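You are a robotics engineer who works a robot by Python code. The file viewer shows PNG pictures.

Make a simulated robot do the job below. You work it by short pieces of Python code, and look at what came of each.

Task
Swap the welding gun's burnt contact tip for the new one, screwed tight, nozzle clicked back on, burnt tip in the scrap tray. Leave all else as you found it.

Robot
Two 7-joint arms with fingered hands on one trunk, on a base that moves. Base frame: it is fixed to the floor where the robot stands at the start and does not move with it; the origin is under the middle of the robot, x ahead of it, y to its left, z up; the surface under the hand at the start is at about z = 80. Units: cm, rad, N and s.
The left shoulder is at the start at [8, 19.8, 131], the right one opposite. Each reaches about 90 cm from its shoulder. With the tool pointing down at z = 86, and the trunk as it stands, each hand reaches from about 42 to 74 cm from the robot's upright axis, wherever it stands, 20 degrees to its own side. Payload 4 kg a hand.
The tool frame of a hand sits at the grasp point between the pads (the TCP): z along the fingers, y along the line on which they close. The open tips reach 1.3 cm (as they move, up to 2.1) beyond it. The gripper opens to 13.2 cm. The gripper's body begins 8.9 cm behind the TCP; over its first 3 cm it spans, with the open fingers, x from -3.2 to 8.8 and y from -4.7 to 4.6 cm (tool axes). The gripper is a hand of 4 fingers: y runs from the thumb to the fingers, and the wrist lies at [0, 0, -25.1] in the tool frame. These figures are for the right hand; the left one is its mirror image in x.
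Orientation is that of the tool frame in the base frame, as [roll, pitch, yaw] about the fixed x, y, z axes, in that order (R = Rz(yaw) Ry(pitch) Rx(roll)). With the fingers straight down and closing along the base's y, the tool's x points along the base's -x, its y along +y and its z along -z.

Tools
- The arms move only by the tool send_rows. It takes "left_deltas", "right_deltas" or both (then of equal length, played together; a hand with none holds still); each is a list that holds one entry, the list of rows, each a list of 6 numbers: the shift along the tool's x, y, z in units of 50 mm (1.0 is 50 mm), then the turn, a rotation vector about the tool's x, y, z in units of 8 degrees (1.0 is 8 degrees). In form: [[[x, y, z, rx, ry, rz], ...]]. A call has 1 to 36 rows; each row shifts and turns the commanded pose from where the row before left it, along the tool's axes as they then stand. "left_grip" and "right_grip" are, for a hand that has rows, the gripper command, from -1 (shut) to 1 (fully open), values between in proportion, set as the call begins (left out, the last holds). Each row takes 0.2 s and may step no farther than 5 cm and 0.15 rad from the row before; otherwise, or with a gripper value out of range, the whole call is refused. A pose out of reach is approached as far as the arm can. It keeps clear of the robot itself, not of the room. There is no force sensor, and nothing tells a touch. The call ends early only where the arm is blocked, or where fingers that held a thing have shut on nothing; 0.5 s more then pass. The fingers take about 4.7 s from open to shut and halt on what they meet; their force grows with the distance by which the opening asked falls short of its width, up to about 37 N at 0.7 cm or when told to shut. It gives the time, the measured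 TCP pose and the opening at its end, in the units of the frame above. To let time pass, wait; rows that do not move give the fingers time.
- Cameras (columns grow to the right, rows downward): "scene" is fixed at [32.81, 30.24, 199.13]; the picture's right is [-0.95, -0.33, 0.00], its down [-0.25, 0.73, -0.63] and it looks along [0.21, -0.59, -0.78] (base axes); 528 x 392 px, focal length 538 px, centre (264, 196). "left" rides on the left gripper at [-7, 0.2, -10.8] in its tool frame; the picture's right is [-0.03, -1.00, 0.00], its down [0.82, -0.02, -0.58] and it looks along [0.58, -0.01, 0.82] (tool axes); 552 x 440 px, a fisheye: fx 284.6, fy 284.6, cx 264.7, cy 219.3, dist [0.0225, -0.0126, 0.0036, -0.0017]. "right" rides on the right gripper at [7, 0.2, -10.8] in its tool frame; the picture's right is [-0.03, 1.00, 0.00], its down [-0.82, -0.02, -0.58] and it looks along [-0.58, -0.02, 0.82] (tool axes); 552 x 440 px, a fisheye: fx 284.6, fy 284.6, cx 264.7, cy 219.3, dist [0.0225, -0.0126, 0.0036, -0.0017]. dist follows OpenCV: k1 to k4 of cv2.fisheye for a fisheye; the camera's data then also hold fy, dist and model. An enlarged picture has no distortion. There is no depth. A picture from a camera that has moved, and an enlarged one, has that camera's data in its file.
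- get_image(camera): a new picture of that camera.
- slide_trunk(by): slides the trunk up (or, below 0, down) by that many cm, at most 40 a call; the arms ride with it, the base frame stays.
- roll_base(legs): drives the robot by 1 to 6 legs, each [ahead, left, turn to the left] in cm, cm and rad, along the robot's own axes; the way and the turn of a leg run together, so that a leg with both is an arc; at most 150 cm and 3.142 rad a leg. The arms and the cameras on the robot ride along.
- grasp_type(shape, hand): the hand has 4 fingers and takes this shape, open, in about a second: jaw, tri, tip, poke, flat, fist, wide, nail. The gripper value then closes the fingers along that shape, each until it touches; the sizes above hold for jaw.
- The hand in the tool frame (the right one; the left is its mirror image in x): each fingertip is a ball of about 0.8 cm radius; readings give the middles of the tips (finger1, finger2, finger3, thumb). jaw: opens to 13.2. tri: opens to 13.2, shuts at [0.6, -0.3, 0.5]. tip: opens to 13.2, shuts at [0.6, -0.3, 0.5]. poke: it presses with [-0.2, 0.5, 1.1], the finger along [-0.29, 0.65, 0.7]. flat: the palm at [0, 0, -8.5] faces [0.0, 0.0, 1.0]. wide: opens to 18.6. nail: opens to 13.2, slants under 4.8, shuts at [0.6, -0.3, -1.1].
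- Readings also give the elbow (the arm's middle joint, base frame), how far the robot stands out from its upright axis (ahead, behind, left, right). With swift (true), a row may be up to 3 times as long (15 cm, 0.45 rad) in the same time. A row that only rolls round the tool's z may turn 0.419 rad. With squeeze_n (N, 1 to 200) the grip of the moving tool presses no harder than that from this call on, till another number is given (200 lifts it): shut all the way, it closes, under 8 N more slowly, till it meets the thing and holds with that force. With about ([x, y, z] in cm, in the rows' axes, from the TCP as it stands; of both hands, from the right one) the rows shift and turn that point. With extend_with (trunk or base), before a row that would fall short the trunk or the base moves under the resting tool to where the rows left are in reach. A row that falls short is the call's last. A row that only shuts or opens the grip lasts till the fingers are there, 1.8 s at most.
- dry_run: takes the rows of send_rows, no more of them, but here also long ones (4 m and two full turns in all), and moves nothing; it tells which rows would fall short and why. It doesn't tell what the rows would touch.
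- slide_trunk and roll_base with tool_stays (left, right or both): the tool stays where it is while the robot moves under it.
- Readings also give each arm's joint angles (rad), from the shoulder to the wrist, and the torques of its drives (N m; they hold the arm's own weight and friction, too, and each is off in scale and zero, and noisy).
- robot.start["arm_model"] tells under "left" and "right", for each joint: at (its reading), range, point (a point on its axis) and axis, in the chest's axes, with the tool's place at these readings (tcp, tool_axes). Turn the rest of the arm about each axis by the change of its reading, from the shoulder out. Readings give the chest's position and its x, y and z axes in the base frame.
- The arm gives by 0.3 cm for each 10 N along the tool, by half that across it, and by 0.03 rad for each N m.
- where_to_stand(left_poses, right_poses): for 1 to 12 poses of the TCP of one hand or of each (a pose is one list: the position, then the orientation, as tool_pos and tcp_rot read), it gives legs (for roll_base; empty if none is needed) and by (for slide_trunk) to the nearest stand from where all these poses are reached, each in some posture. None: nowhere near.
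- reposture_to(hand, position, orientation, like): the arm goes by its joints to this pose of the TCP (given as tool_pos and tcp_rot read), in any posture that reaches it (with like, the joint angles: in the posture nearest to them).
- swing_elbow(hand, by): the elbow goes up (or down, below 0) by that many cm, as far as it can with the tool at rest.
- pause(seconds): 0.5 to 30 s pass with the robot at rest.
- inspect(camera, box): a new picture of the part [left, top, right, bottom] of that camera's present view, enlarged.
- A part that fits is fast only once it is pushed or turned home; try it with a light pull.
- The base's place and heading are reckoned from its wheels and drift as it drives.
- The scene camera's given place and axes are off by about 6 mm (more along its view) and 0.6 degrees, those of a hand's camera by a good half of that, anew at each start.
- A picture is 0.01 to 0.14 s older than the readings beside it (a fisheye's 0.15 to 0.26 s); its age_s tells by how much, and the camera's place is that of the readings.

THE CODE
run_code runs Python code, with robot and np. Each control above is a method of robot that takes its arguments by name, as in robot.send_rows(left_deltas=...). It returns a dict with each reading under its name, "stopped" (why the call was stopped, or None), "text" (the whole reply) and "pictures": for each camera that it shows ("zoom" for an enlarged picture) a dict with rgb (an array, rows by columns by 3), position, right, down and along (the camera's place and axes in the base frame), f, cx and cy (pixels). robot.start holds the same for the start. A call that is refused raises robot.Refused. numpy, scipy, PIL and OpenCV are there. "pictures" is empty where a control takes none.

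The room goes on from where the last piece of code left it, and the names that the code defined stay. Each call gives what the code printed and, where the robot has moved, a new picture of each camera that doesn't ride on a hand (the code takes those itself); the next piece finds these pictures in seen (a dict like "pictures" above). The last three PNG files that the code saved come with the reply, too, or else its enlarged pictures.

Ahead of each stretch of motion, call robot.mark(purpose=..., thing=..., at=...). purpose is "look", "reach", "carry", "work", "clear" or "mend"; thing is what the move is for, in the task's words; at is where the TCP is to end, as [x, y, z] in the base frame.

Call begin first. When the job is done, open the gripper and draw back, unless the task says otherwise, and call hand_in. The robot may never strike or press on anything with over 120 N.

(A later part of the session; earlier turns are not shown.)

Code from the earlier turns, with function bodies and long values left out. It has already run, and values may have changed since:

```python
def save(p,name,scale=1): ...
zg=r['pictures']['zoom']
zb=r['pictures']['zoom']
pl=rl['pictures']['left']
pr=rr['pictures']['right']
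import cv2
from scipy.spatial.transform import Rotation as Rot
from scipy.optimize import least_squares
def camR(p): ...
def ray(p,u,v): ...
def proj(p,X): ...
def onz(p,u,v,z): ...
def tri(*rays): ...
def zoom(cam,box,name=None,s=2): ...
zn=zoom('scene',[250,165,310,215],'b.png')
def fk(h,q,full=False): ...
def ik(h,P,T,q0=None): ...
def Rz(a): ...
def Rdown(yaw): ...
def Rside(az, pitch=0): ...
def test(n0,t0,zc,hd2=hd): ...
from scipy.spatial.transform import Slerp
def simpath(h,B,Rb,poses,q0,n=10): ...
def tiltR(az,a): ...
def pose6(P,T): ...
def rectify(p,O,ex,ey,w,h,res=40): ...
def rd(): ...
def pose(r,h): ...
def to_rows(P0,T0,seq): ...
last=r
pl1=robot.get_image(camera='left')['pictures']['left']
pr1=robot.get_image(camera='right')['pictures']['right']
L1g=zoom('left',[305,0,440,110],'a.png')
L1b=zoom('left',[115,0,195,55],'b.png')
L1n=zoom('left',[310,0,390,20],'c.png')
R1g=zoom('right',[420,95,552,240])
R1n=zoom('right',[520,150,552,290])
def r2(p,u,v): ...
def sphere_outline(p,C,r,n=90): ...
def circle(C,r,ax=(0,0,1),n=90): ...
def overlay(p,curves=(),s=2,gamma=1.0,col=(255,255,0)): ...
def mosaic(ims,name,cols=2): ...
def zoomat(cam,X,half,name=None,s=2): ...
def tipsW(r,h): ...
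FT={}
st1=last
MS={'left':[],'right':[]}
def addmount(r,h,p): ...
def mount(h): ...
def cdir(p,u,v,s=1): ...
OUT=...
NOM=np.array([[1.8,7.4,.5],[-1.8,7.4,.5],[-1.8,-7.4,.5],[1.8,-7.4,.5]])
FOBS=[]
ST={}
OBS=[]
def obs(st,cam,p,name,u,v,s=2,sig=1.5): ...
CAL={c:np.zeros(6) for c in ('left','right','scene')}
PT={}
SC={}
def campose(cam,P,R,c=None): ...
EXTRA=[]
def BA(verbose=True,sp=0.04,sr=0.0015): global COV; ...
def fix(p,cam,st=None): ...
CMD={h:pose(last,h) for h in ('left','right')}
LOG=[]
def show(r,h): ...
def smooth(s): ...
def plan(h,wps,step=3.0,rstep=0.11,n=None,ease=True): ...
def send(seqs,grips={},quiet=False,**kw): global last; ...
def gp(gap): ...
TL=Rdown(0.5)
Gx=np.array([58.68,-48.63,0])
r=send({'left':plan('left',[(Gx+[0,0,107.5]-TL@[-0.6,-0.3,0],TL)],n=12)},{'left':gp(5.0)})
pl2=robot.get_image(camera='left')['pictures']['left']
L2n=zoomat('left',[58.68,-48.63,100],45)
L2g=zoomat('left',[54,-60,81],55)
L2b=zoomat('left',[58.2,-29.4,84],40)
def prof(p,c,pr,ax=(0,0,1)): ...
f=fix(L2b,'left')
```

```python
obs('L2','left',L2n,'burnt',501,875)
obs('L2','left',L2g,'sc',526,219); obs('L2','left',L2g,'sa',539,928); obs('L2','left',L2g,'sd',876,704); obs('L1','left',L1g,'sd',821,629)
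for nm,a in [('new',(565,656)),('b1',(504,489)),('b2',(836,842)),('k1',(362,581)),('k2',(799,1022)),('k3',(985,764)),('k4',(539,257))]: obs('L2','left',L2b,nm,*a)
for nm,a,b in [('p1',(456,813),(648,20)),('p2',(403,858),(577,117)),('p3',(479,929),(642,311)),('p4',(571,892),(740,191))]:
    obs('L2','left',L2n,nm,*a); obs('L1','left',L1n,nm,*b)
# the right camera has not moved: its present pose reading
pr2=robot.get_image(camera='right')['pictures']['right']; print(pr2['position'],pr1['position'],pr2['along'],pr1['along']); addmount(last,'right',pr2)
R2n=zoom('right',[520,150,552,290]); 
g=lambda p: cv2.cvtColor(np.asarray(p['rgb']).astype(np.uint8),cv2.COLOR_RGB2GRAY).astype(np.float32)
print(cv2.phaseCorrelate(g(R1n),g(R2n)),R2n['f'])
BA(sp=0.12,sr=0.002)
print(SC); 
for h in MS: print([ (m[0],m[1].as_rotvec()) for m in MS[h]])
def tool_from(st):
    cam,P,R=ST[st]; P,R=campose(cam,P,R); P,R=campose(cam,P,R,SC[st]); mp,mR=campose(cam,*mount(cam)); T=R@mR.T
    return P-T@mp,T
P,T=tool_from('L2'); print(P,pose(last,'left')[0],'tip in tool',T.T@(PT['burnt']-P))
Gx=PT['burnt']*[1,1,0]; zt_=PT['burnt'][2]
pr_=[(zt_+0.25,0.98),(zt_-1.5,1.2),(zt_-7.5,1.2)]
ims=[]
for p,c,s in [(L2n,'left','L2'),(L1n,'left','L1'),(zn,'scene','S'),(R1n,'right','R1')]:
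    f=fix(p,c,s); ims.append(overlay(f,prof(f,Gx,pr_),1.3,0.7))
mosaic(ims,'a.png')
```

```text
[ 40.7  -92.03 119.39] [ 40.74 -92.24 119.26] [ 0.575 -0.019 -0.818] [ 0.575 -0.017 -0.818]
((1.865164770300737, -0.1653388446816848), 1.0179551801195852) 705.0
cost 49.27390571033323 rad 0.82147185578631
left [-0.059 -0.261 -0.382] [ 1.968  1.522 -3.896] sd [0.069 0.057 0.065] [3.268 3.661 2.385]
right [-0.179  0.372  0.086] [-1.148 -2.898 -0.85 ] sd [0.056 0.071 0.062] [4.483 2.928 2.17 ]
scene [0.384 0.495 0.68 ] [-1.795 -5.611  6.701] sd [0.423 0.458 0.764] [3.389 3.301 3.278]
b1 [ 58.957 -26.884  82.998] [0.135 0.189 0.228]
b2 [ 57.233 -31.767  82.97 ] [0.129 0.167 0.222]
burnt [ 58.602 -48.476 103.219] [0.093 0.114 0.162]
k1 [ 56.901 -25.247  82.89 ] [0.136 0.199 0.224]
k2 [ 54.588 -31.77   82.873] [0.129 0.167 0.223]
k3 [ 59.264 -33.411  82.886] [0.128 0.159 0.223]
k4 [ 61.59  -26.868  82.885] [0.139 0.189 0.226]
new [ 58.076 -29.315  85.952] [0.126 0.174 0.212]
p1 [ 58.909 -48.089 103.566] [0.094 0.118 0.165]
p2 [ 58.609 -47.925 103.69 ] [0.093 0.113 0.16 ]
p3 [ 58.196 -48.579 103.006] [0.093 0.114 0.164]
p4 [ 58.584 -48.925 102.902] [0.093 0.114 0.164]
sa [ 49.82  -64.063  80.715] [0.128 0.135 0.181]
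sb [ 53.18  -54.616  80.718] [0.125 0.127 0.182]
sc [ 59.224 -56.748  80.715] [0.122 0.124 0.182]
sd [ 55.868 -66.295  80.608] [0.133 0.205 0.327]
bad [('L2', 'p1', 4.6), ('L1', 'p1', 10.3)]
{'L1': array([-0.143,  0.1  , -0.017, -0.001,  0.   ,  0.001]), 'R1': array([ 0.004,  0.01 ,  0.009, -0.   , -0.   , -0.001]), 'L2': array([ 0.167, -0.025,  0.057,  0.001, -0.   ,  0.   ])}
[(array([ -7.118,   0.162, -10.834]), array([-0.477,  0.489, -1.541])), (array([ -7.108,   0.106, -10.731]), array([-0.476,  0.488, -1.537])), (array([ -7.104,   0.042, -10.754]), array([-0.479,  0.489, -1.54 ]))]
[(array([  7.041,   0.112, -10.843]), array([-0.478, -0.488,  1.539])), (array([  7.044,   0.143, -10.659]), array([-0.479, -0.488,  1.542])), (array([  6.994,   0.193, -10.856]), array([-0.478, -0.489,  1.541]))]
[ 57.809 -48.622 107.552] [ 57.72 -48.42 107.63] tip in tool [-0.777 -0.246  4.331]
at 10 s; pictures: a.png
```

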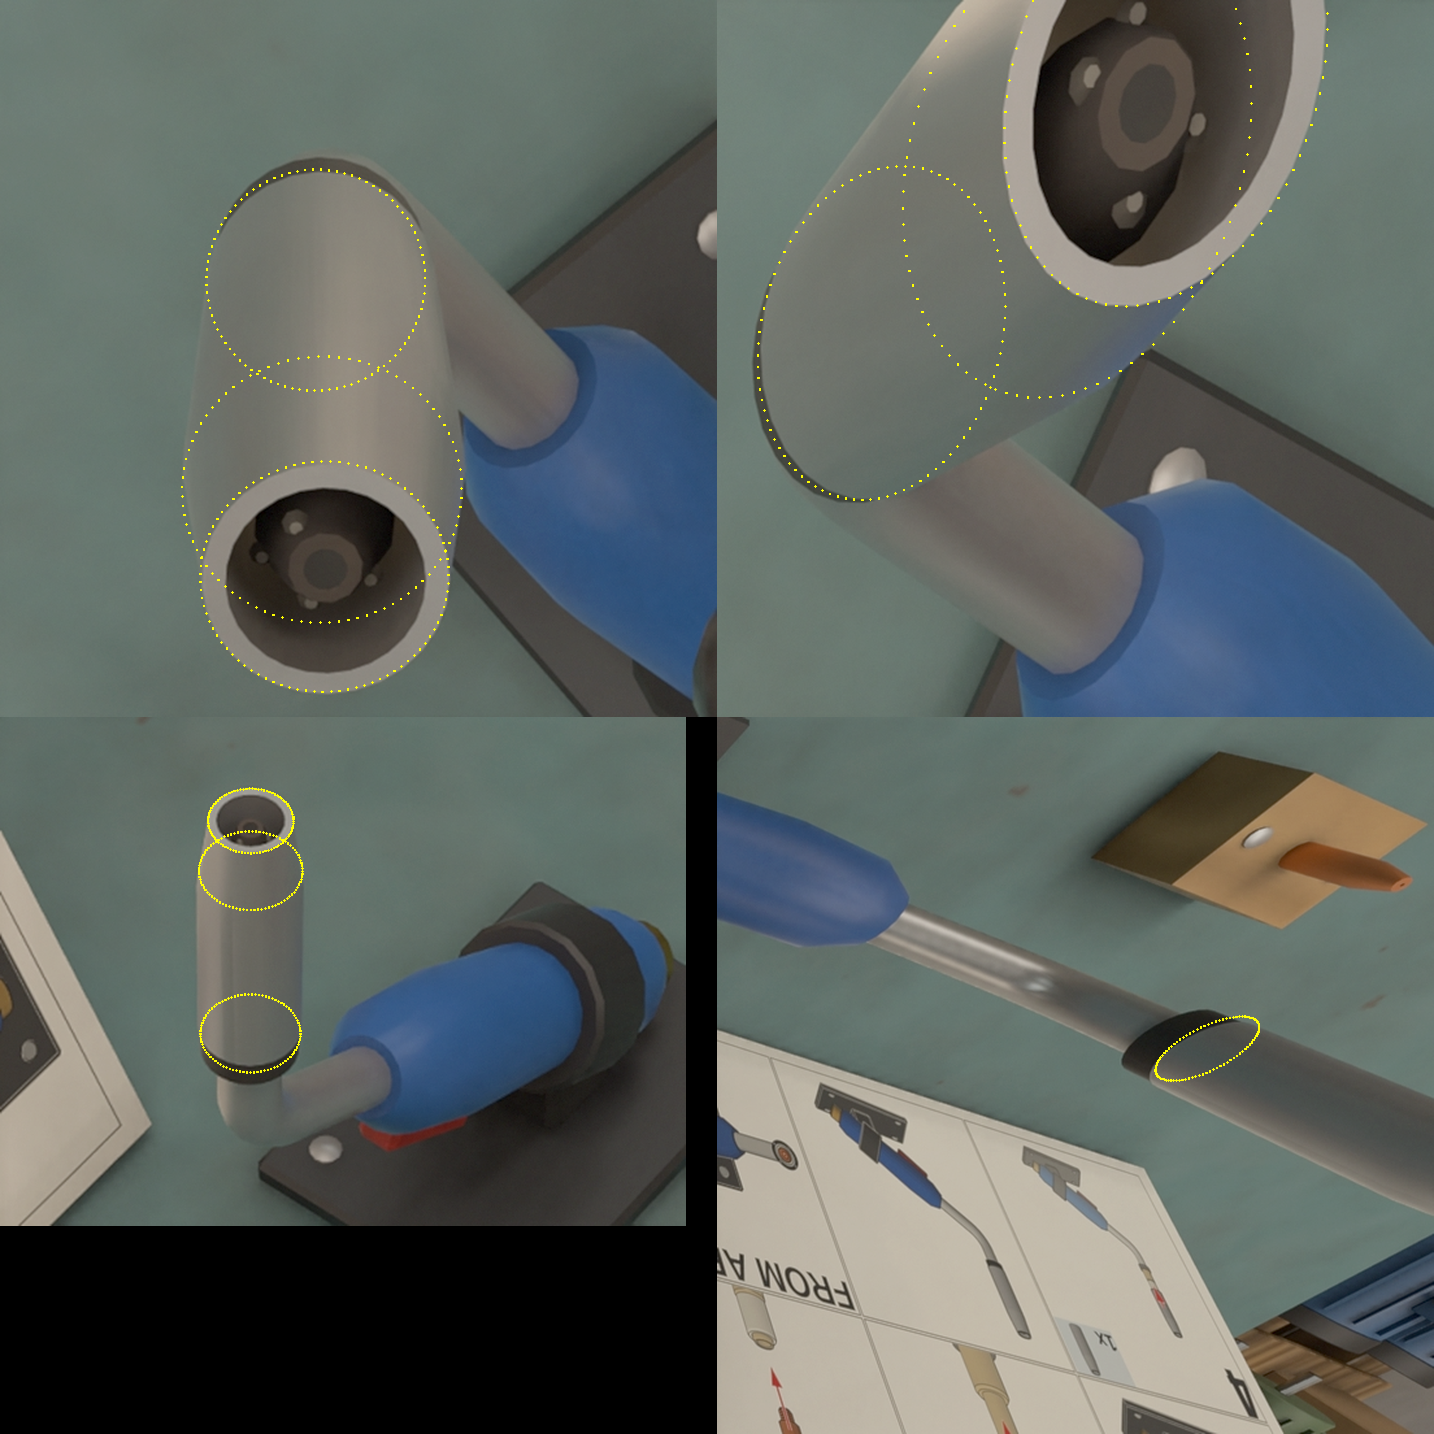

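```python
OBS[:]=[o for o in OBS if o[1] not in('p1','p2','p3','p4')]
for k in ('p1','p2','p3','p4'): PT.pop(k)
BA(False,sp=0.1,sr=0.002)
P,T=tool_from('L2'); print(P,PT['burnt'],'tip in tool',T.T@(PT['burnt']-P), Rot.from_matrix(T@TL.T).as_rotvec())
CMD['left']=(P,TL); Gx=PT['burnt']*[1,1,0]; zt_=PT['burnt'][2]
PINL=np.array([-1.8,0,0.5])
tgt=Gx+[0,0,zt_-2.5]-TL@PINL
robot.mark(purpose='reach',thing='nozzle',at=list(map(float,tgt)))
r=send({'left':plan('left',[(tgt+[0,0,4],TL),(tgt,TL)],n=7)},{'left':gp(4.2)})
L3n=zoomat('left',Gx+[0,0,100.3],70); addmount(r,'left',L3n); L3b=zoomat('left',[58.2,-29.4,84],40)
f=fix(L3n,'left'); overlay(f,prof(f,Gx,pr_)+[PT['burnt']]+[sphere_outline(f,C,0.82) for C in tipsW(r,'left')],2,0.7).save('a.png')
f=fix(L3b,'left'); overlay(f,[PT[k] for k in PT],2,0.9).save('b.png')
zoomat('scene',Gx+[0,0,101],42,'c.png');
```

```text
[ 57.806 -48.598 107.557] [ 58.596 -48.472 103.23 ] tip in tool [-0.766 -0.259  4.326] [-0.002  0.002 -0.004]
left t 11.4 stop None P [ 56.95 -49.23 101.22] dP [-0.067  0.105 -0.01 ] dR [-0.     0.002 -0.004] gap 4.11
   tips [[-1.79, 2.96, 0.42], [1.87, 2.9, 0.47], [1.76, -3.01, 0.49], [-1.79, -2.88, 0.67]]
   q [-0.579, 0.077, 1.051, 0.773, 2.206, 2.436, -1.424] tau [0.24, 14.51, 11.97, 7.58, 0.04, -0.16, 0.11] chest [8.79, -42.37, 140.78]
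at 11 s; pictures: scene, a.png, b.png, c.png
```

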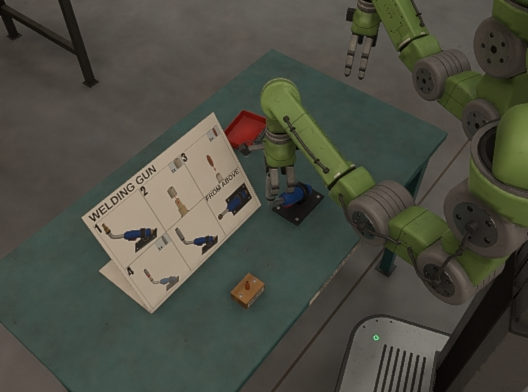

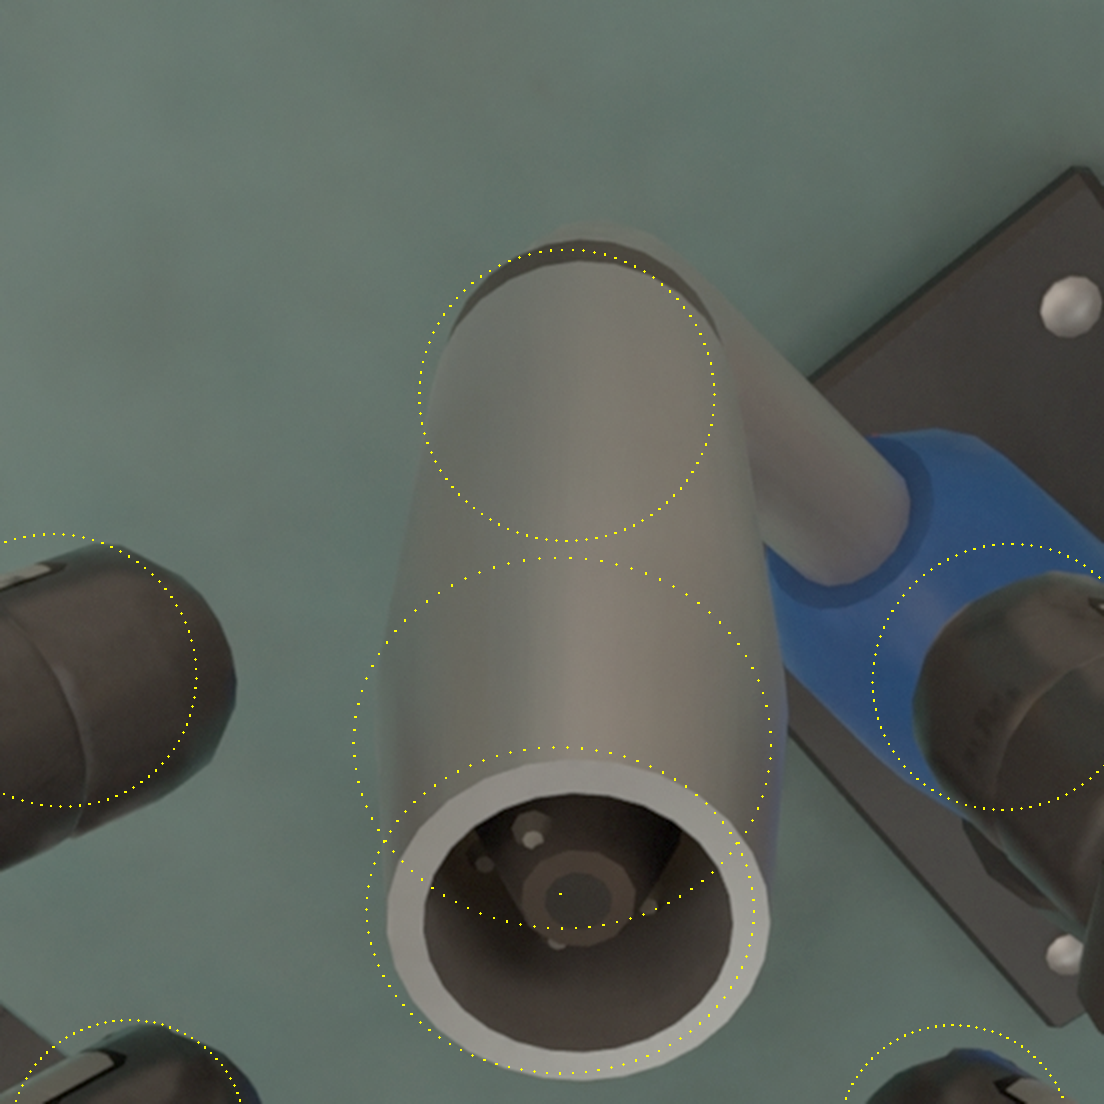

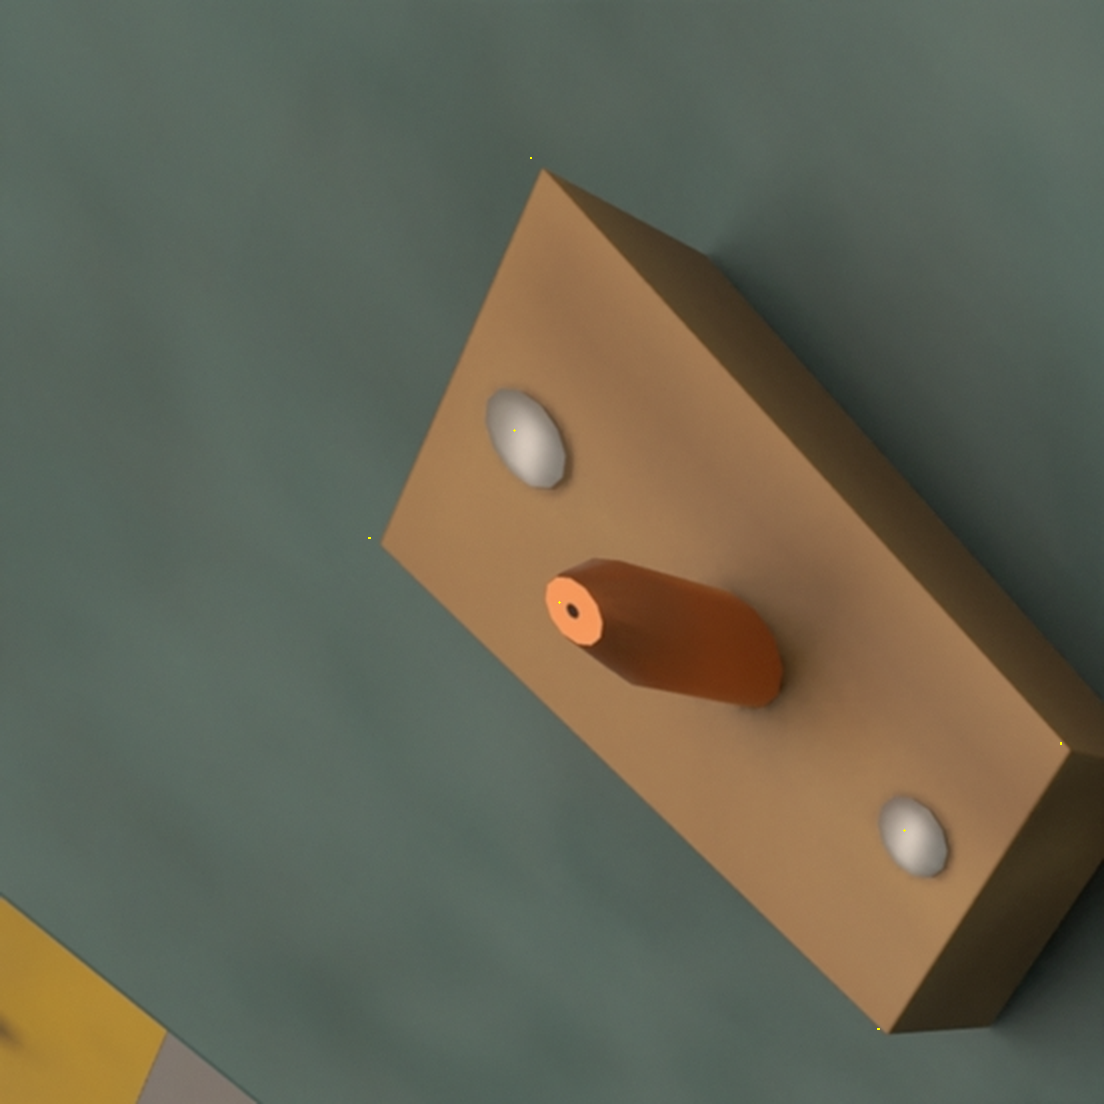

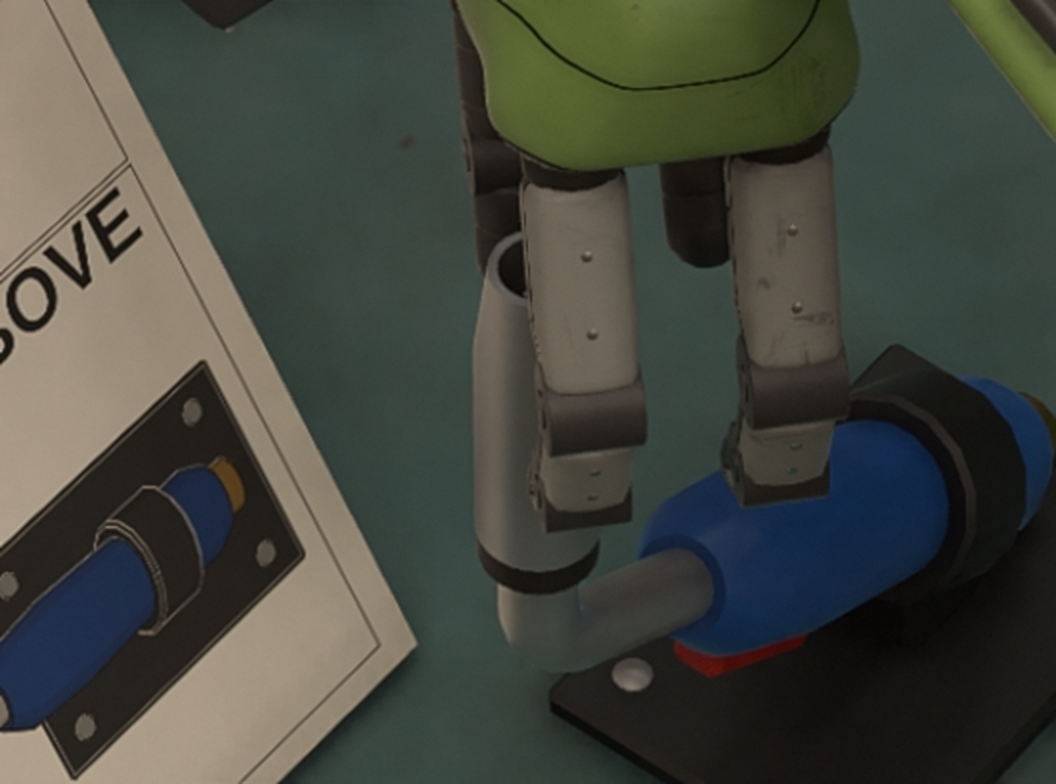

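```python
obs('L3','left',L3n,'burnt',578,900); obs('L3','left',L3n,'sc',1071,306); obs('L3','left',L3n,'sa',1070,955)
for nm,a in [('new',(572,611)),('b1',(526,439)),('b2',(913,837)),('k1',(381,545)),('k2',(889,1034)),('k3',(1071,750)),('k4',(543,168))]: obs('L3','left',L3b,nm,*a)
BA(True,sp=0.1,sr=0.002)
P,T=tool_from('L3'); print(P,CMD['left'][0],'tip in tool',T.T@(PT['burnt']-P), Rot.from_matrix(T@TL.T).as_rotvec())
f=fix(L3n,'left','L3'); Gx=PT['burnt']*[1,1,0]; zt_=PT['burnt'][2]; pr_=[(zt_+0.25,0.98),(zt_-2.5,1.2),(zt_-7.5,1.2)]
overlay(f,prof(f,Gx,pr_)+[PT['burnt']]+[sphere_outline(f,P+T@[x,y,.5],0.82) for x in(-1.8,1.8) for y in(-2.88,2.88)],2,0.7).save('a.png')
```

```text
cost 13.62677840538554 rad 0.8213689928669985
left [-0.108 -0.316 -0.379] [ 0.885  1.443 -3.96 ] sd [0.067 0.054 0.065] [2.981 3.511 2.335]
right [-0.17   0.378  0.086] [-0.712 -3.395 -0.998] sd [0.053 0.069 0.062] [4.316 2.754 2.14 ]
scene [0.256 0.532 0.711] [-1.724 -4.624  6.12 ] sd [0.405 0.422 0.696] [3.14  3.14  3.097]
b1 [ 58.943 -26.886  82.953] [0.111 0.15  0.198]
b2 [ 57.218 -31.767  82.933] [0.105 0.129 0.191]
burnt [ 58.607 -48.468 103.182] [0.072 0.08  0.126]
k1 [ 56.889 -25.247  82.842] [0.113 0.16  0.194]
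k2 [ 54.578 -31.774  82.823] [0.108 0.129 0.192]
k3 [ 59.252 -33.415  82.838] [0.104 0.121 0.192]
k4 [ 61.575 -26.87   82.839] [0.113 0.15  0.196]
new [ 58.066 -29.318  85.906] [0.103 0.135 0.183]
sa [ 49.795 -64.069  80.689] [0.109 0.114 0.147]
sb [ 53.161 -54.615  80.691] [0.105 0.102 0.148]
sc [ 59.206 -56.747  80.687] [0.099 0.097 0.148]
sd [ 55.845 -66.311  80.563] [0.116 0.192 0.307]
bad []
[ 56.969 -49.354 101.32 ] [ 57.017 -49.335 101.23 ] tip in tool [-1.858 -0.    -1.867] [-0.001  0.002 -0.004]
at 11 s; pictures: a.png
```

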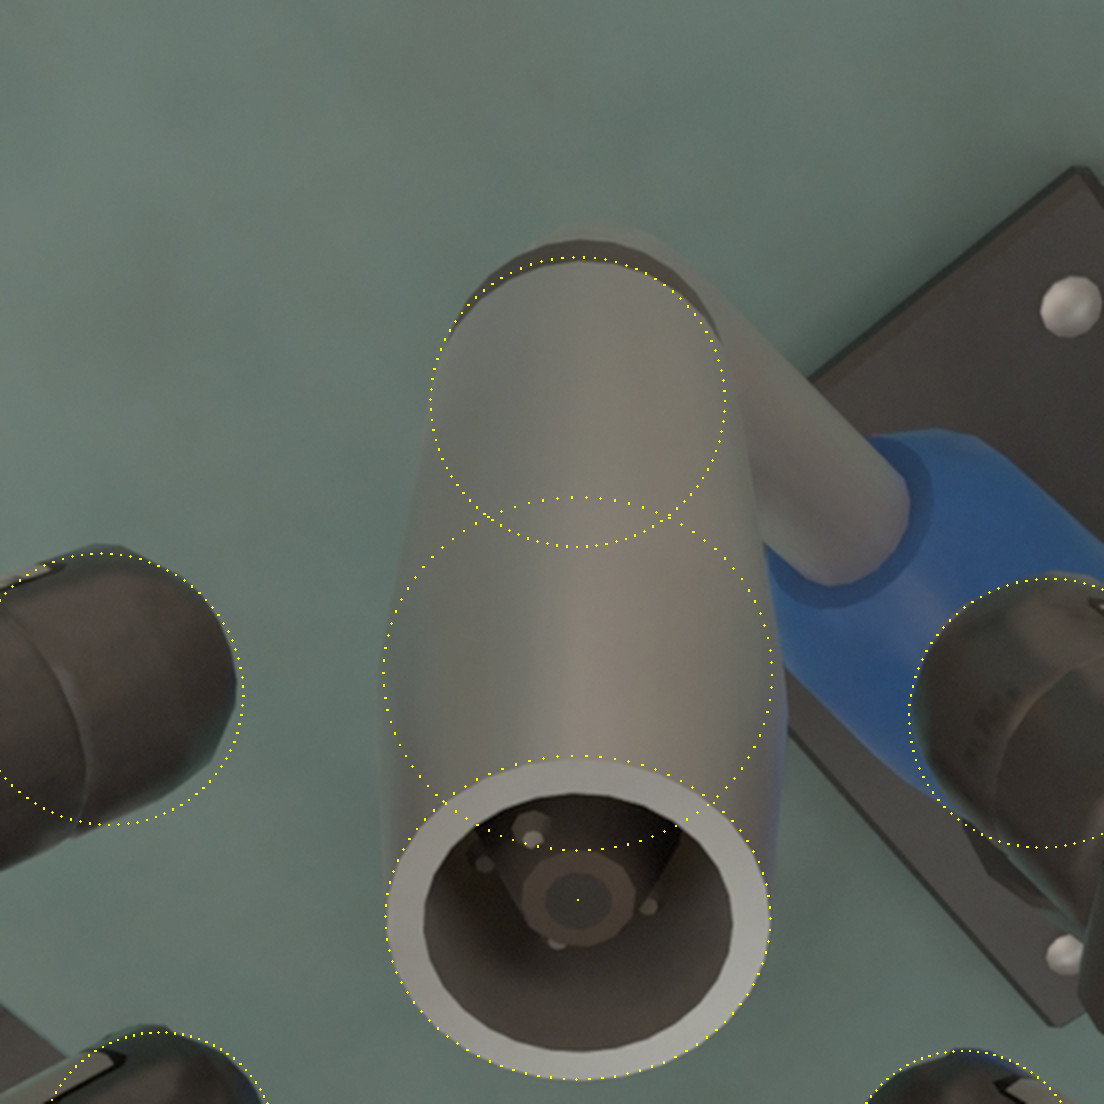

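```python
def hold(h,n=1): return [CMD[h]]*n
r=send({'left':hold('left',1)},{'left':-1})
LBOX=[195,100,335,240]
L4n=zoomat('left',Gx+[0,0,100.3],70); addmount(r,'left',L4n); overlay(L4n,[],2,0.7).save('a.png')
save(robot.get_image(camera='left')['pictures']['left'],'b.png',2); print(r['text'])
NOZ_CMD=CMD['left']
```

```text
left t 14.3 stop None P [ 57.12 -49.37 101.25] dP [ 0.103 -0.035  0.02 ] dR [-0.001  0.004 -0.005] gap 1.34
   tips [[-1.76, 1.76, 0.48], [1.84, 0.38, 0.32], [1.82, -0.51, 0.24], [-1.84, -1.65, 0.45]]
   q [-0.576, 0.08, 1.047, 0.77, 2.21, 2.436, -1.424] tau [0.63, 16.48, 13.89, 9.58, -0.52, -0.51, -0.02] chest [8.85, -42.43, 140.77]
time_s: 14.3
left_tool_pos: [57.12, -49.37, 101.25]
left_tcp_rot: [3.14, -0.004, -2.647]
left_finger_gap: 1.34
left_shape: tri
left_fingertips: [[-1.76, 1.76, 0.48], [1.84, 0.38, 0.32], [1.82, -0.51, 0.24], [-1.84, -1.65, 0.45]]
left_joint angles: [-0.576, 0.08, 1.047, 0.77, 2.21, 2.436, -1.424]
left_joint torques: [0.63, 16.48, 13.89, 9.58, -0.52, -0.51, -0.02]
left_elbow: [32.09, -32.07, 120.27]
right_tool_pos: [47.69, -92.32, 108.5]
right_tcp_rot: [3.141, -0.002, 3.131]
right_finger_gap: 13.19
right_shape: jaw
right_fingertips: [[1.77, 7.4, 0.53], [-1.83, 7.43, 0.48], [-1.74, -7.4, 0.5], [1.76, -7.4, 0.46]]
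right_joint angles: [0.761, -0.15, 1.429, 0.777, 1.857, 2.85, -0.476]
right_joint torques: [0.38, 11.07, 12.39, 5.88, 0.02, 0.07, -0.08]
right_elbow: [26.89, -72.18, 122.68]
left joints allow a turn about the tool's z of: [1.745, -4.712]
trunk travel left (down, up): [-81.8, 2.2]
robot x, y, heading: [8.35, -42.35, -0.01]
stands out: [57.3, 27.5, 28.9, 58.1]
chest position: [8.85, -42.43, 140.77]
chest axes: [[0.9999, -0.0098, -0.0025], [0.0098, 1.0, 0.0019], [0.0024, -0.0019, 1.0]]
at 14 s; pictures: scene, a.png, b.png
```

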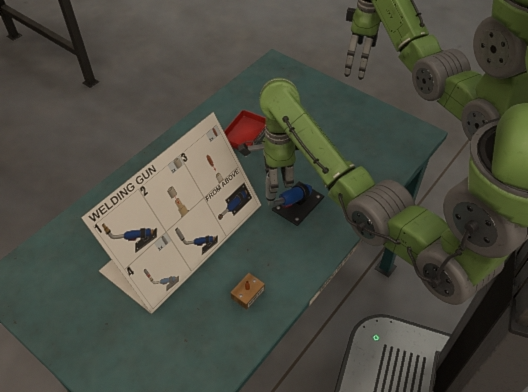

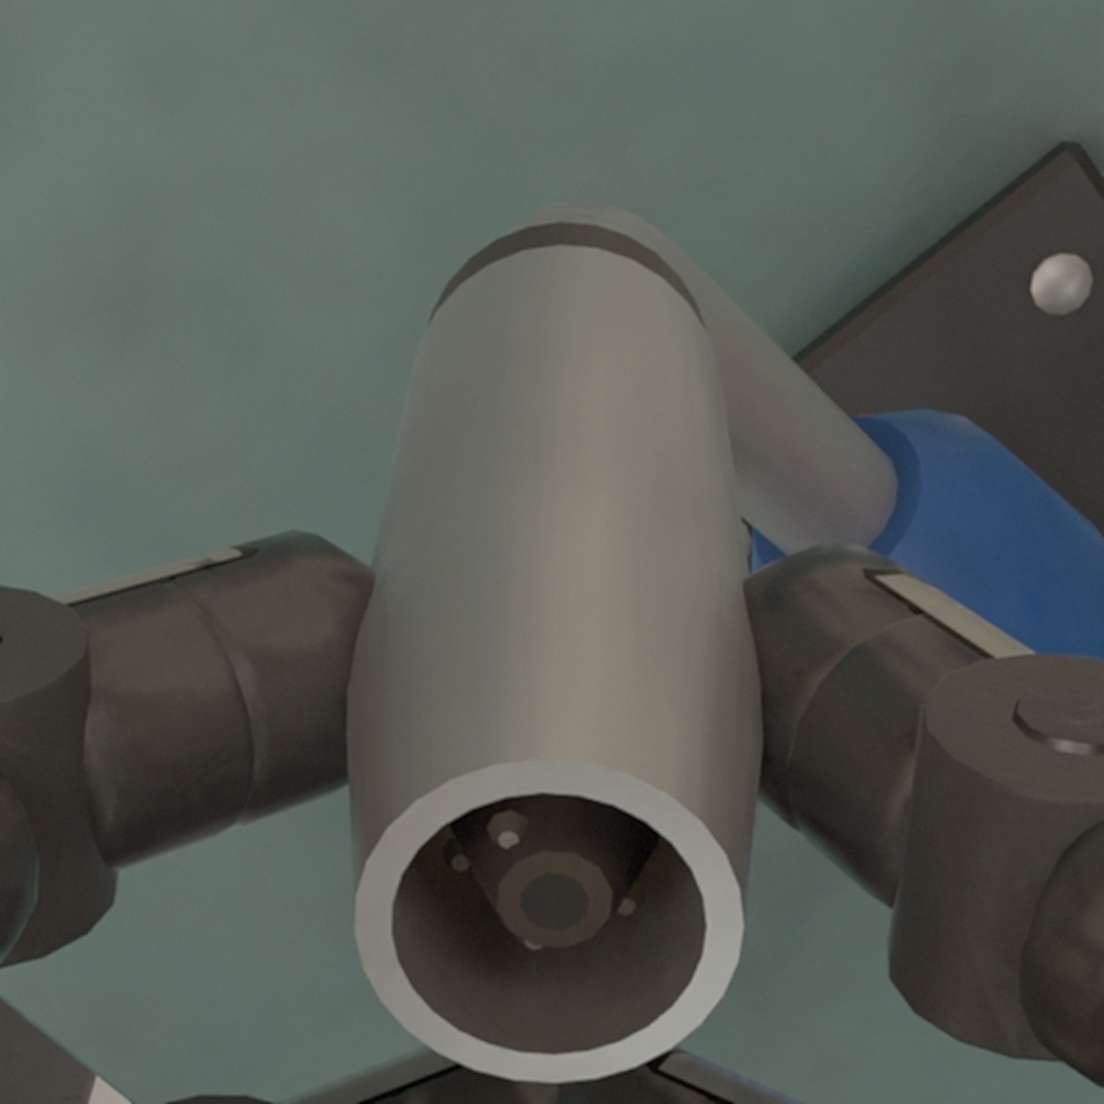

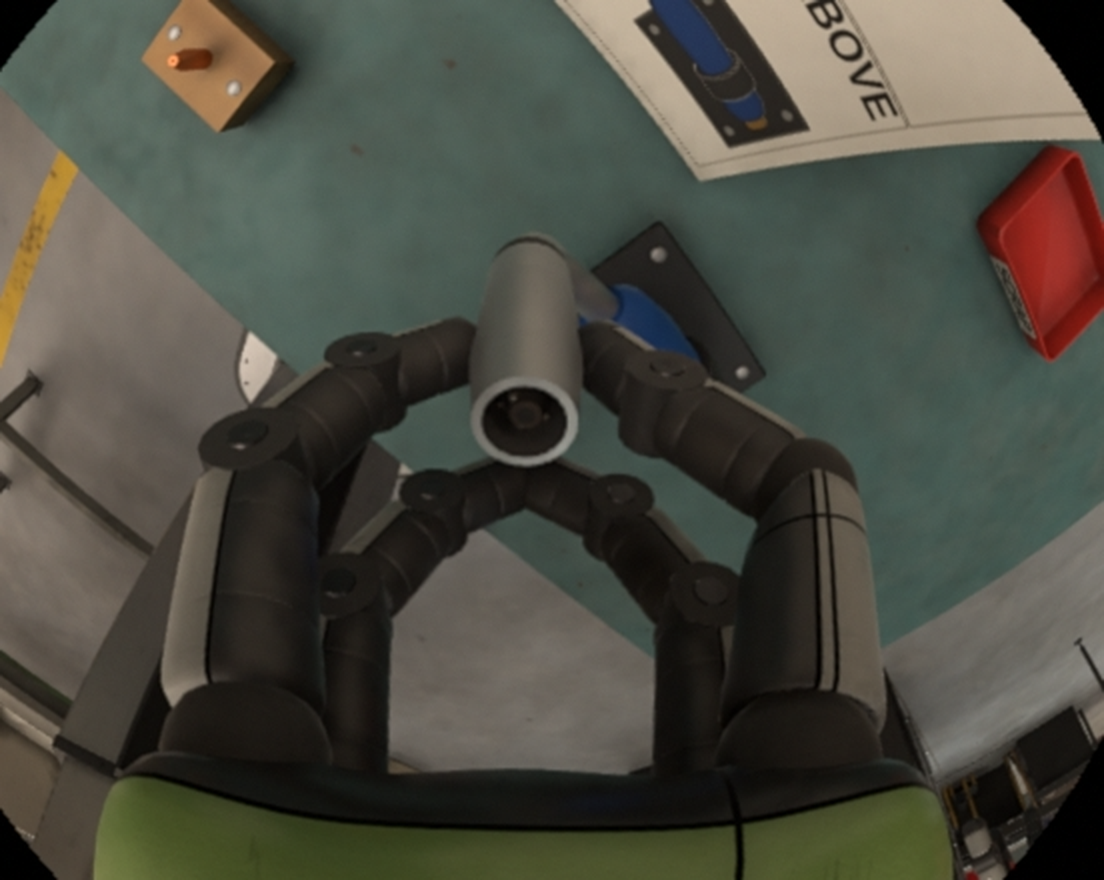

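```python
P0=NOZ_CMD[0]
robot.mark(purpose='work',thing='nozzle',at=list(map(float,P0+[0,0,9.5])))
r=send({'left':plan('left',[(P0+[0,0,2.0],TL)],n=7)})
L5n=zoomat('left',Gx+[0,0,102.3],70); addmount(r,'left',L5n); overlay(L5n,[],2,0.7).save('a.png')
zoomat('scene',Gx+[0,0,101],42,'c.png');
```

```text
left t 16.6 stop None P [ 57.09 -49.16 103.44] dP [0.073 0.175 0.21 ] dR [ 0.     0.003 -0.007] gap 1.35
   tips [[-1.81, 1.68, 0.46], [1.84, 0.38, 0.32], [1.82, -0.51, 0.24], [-1.88, -1.53, 0.41]]
   q [-0.576, 0.077, 1.115, 0.738, 2.159, 2.499, -1.475] tau [-0.1, 14.0, 12.79, 8.11, -0.09, -0.03, 0.07] chest [8.83, -42.39, 140.78]
at 17 s; pictures: scene, a.png, c.png
```

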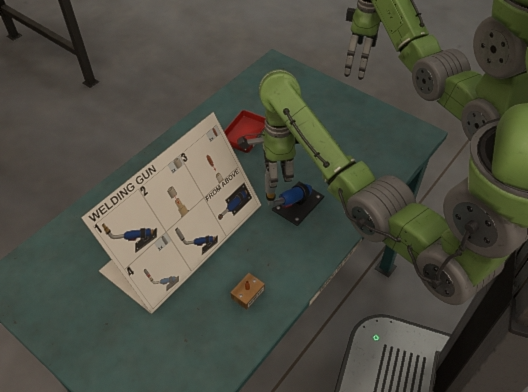

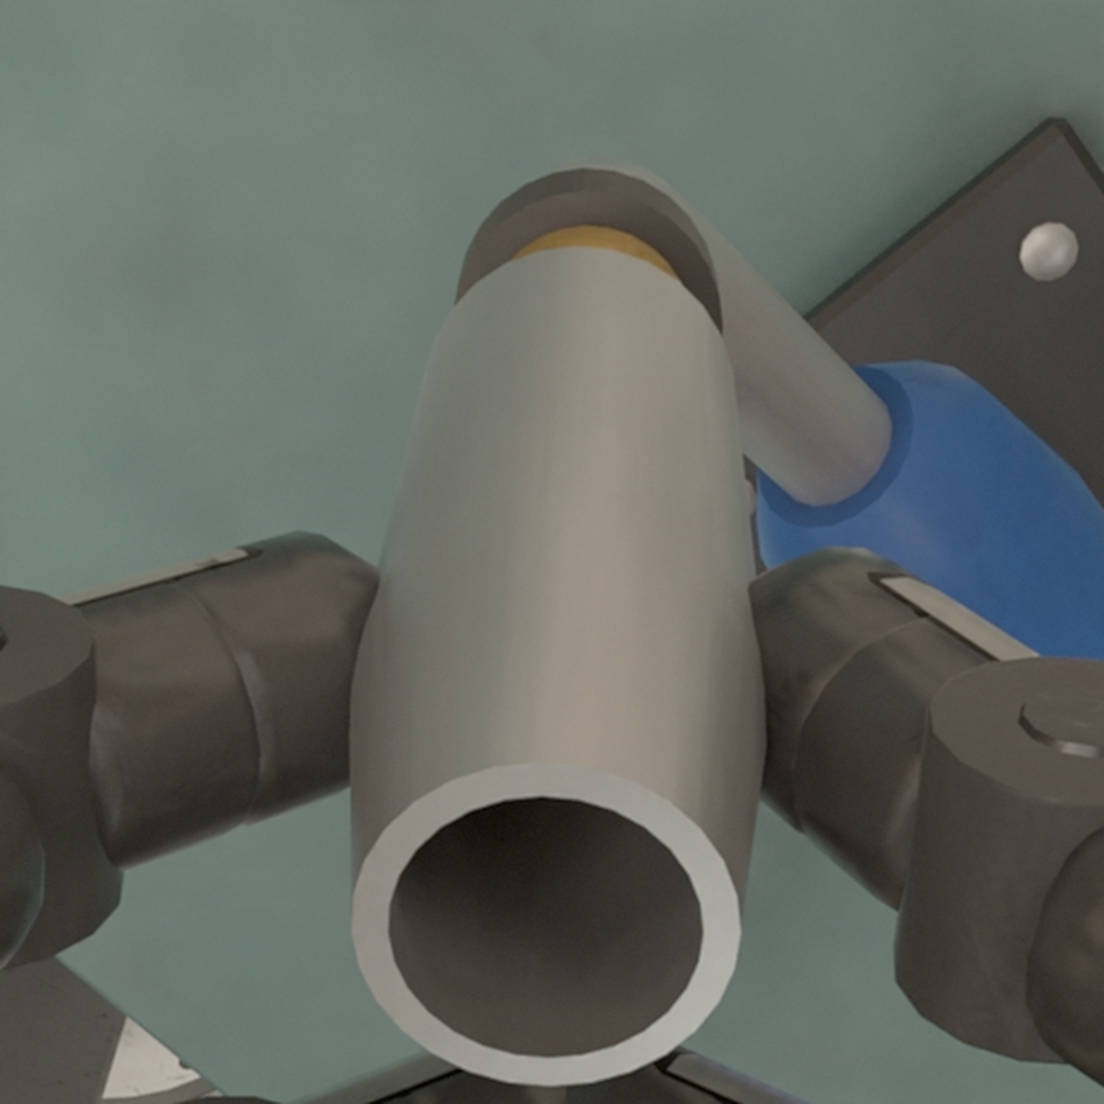

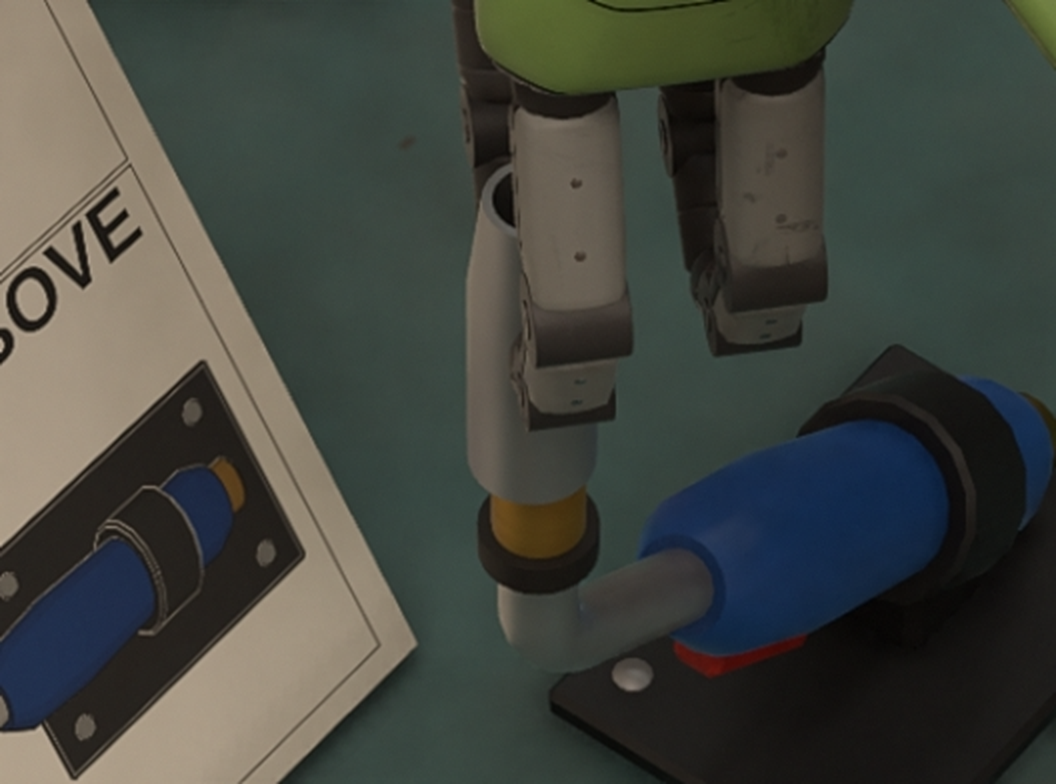

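```python
r=send({'left':plan('left',[(P0+[0,0,9.5],TL)],n=9)})
L6n=zoomat('left',Gx+[0,0,107.3],85); addmount(r,'left',L6n); overlay(L6n,[],2,0.7).save('a.png')
S6=zoomat('scene',Gx+[0,0,101],42); overlay(S6,[],2,0.7).save('c.png')
R6=zoom('right',[530,190,552,300]); overlay(R6,[],2,0.7).save('b.png')
```

```text
left t 18.8 stop None P [ 57.09 -49.27 110.67] dP [ 0.073  0.065 -0.06 ] dR [ 0.     0.003 -0.007] gap 1.34
   tips [[-1.81, 1.67, 0.41], [1.84, 0.38, 0.32], [1.82, -0.51, 0.24], [-1.7, -1.61, 0.38]]
   q [-0.576, 0.106, 1.37, 0.527, 2.023, 2.669, -1.613] tau [-0.46, 15.18, 12.51, 7.6, -0.05, -0.1, 0.16] chest [8.91, -42.34, 141.18]
at 19 s; pictures: scene, a.png, c.png, b.png
```

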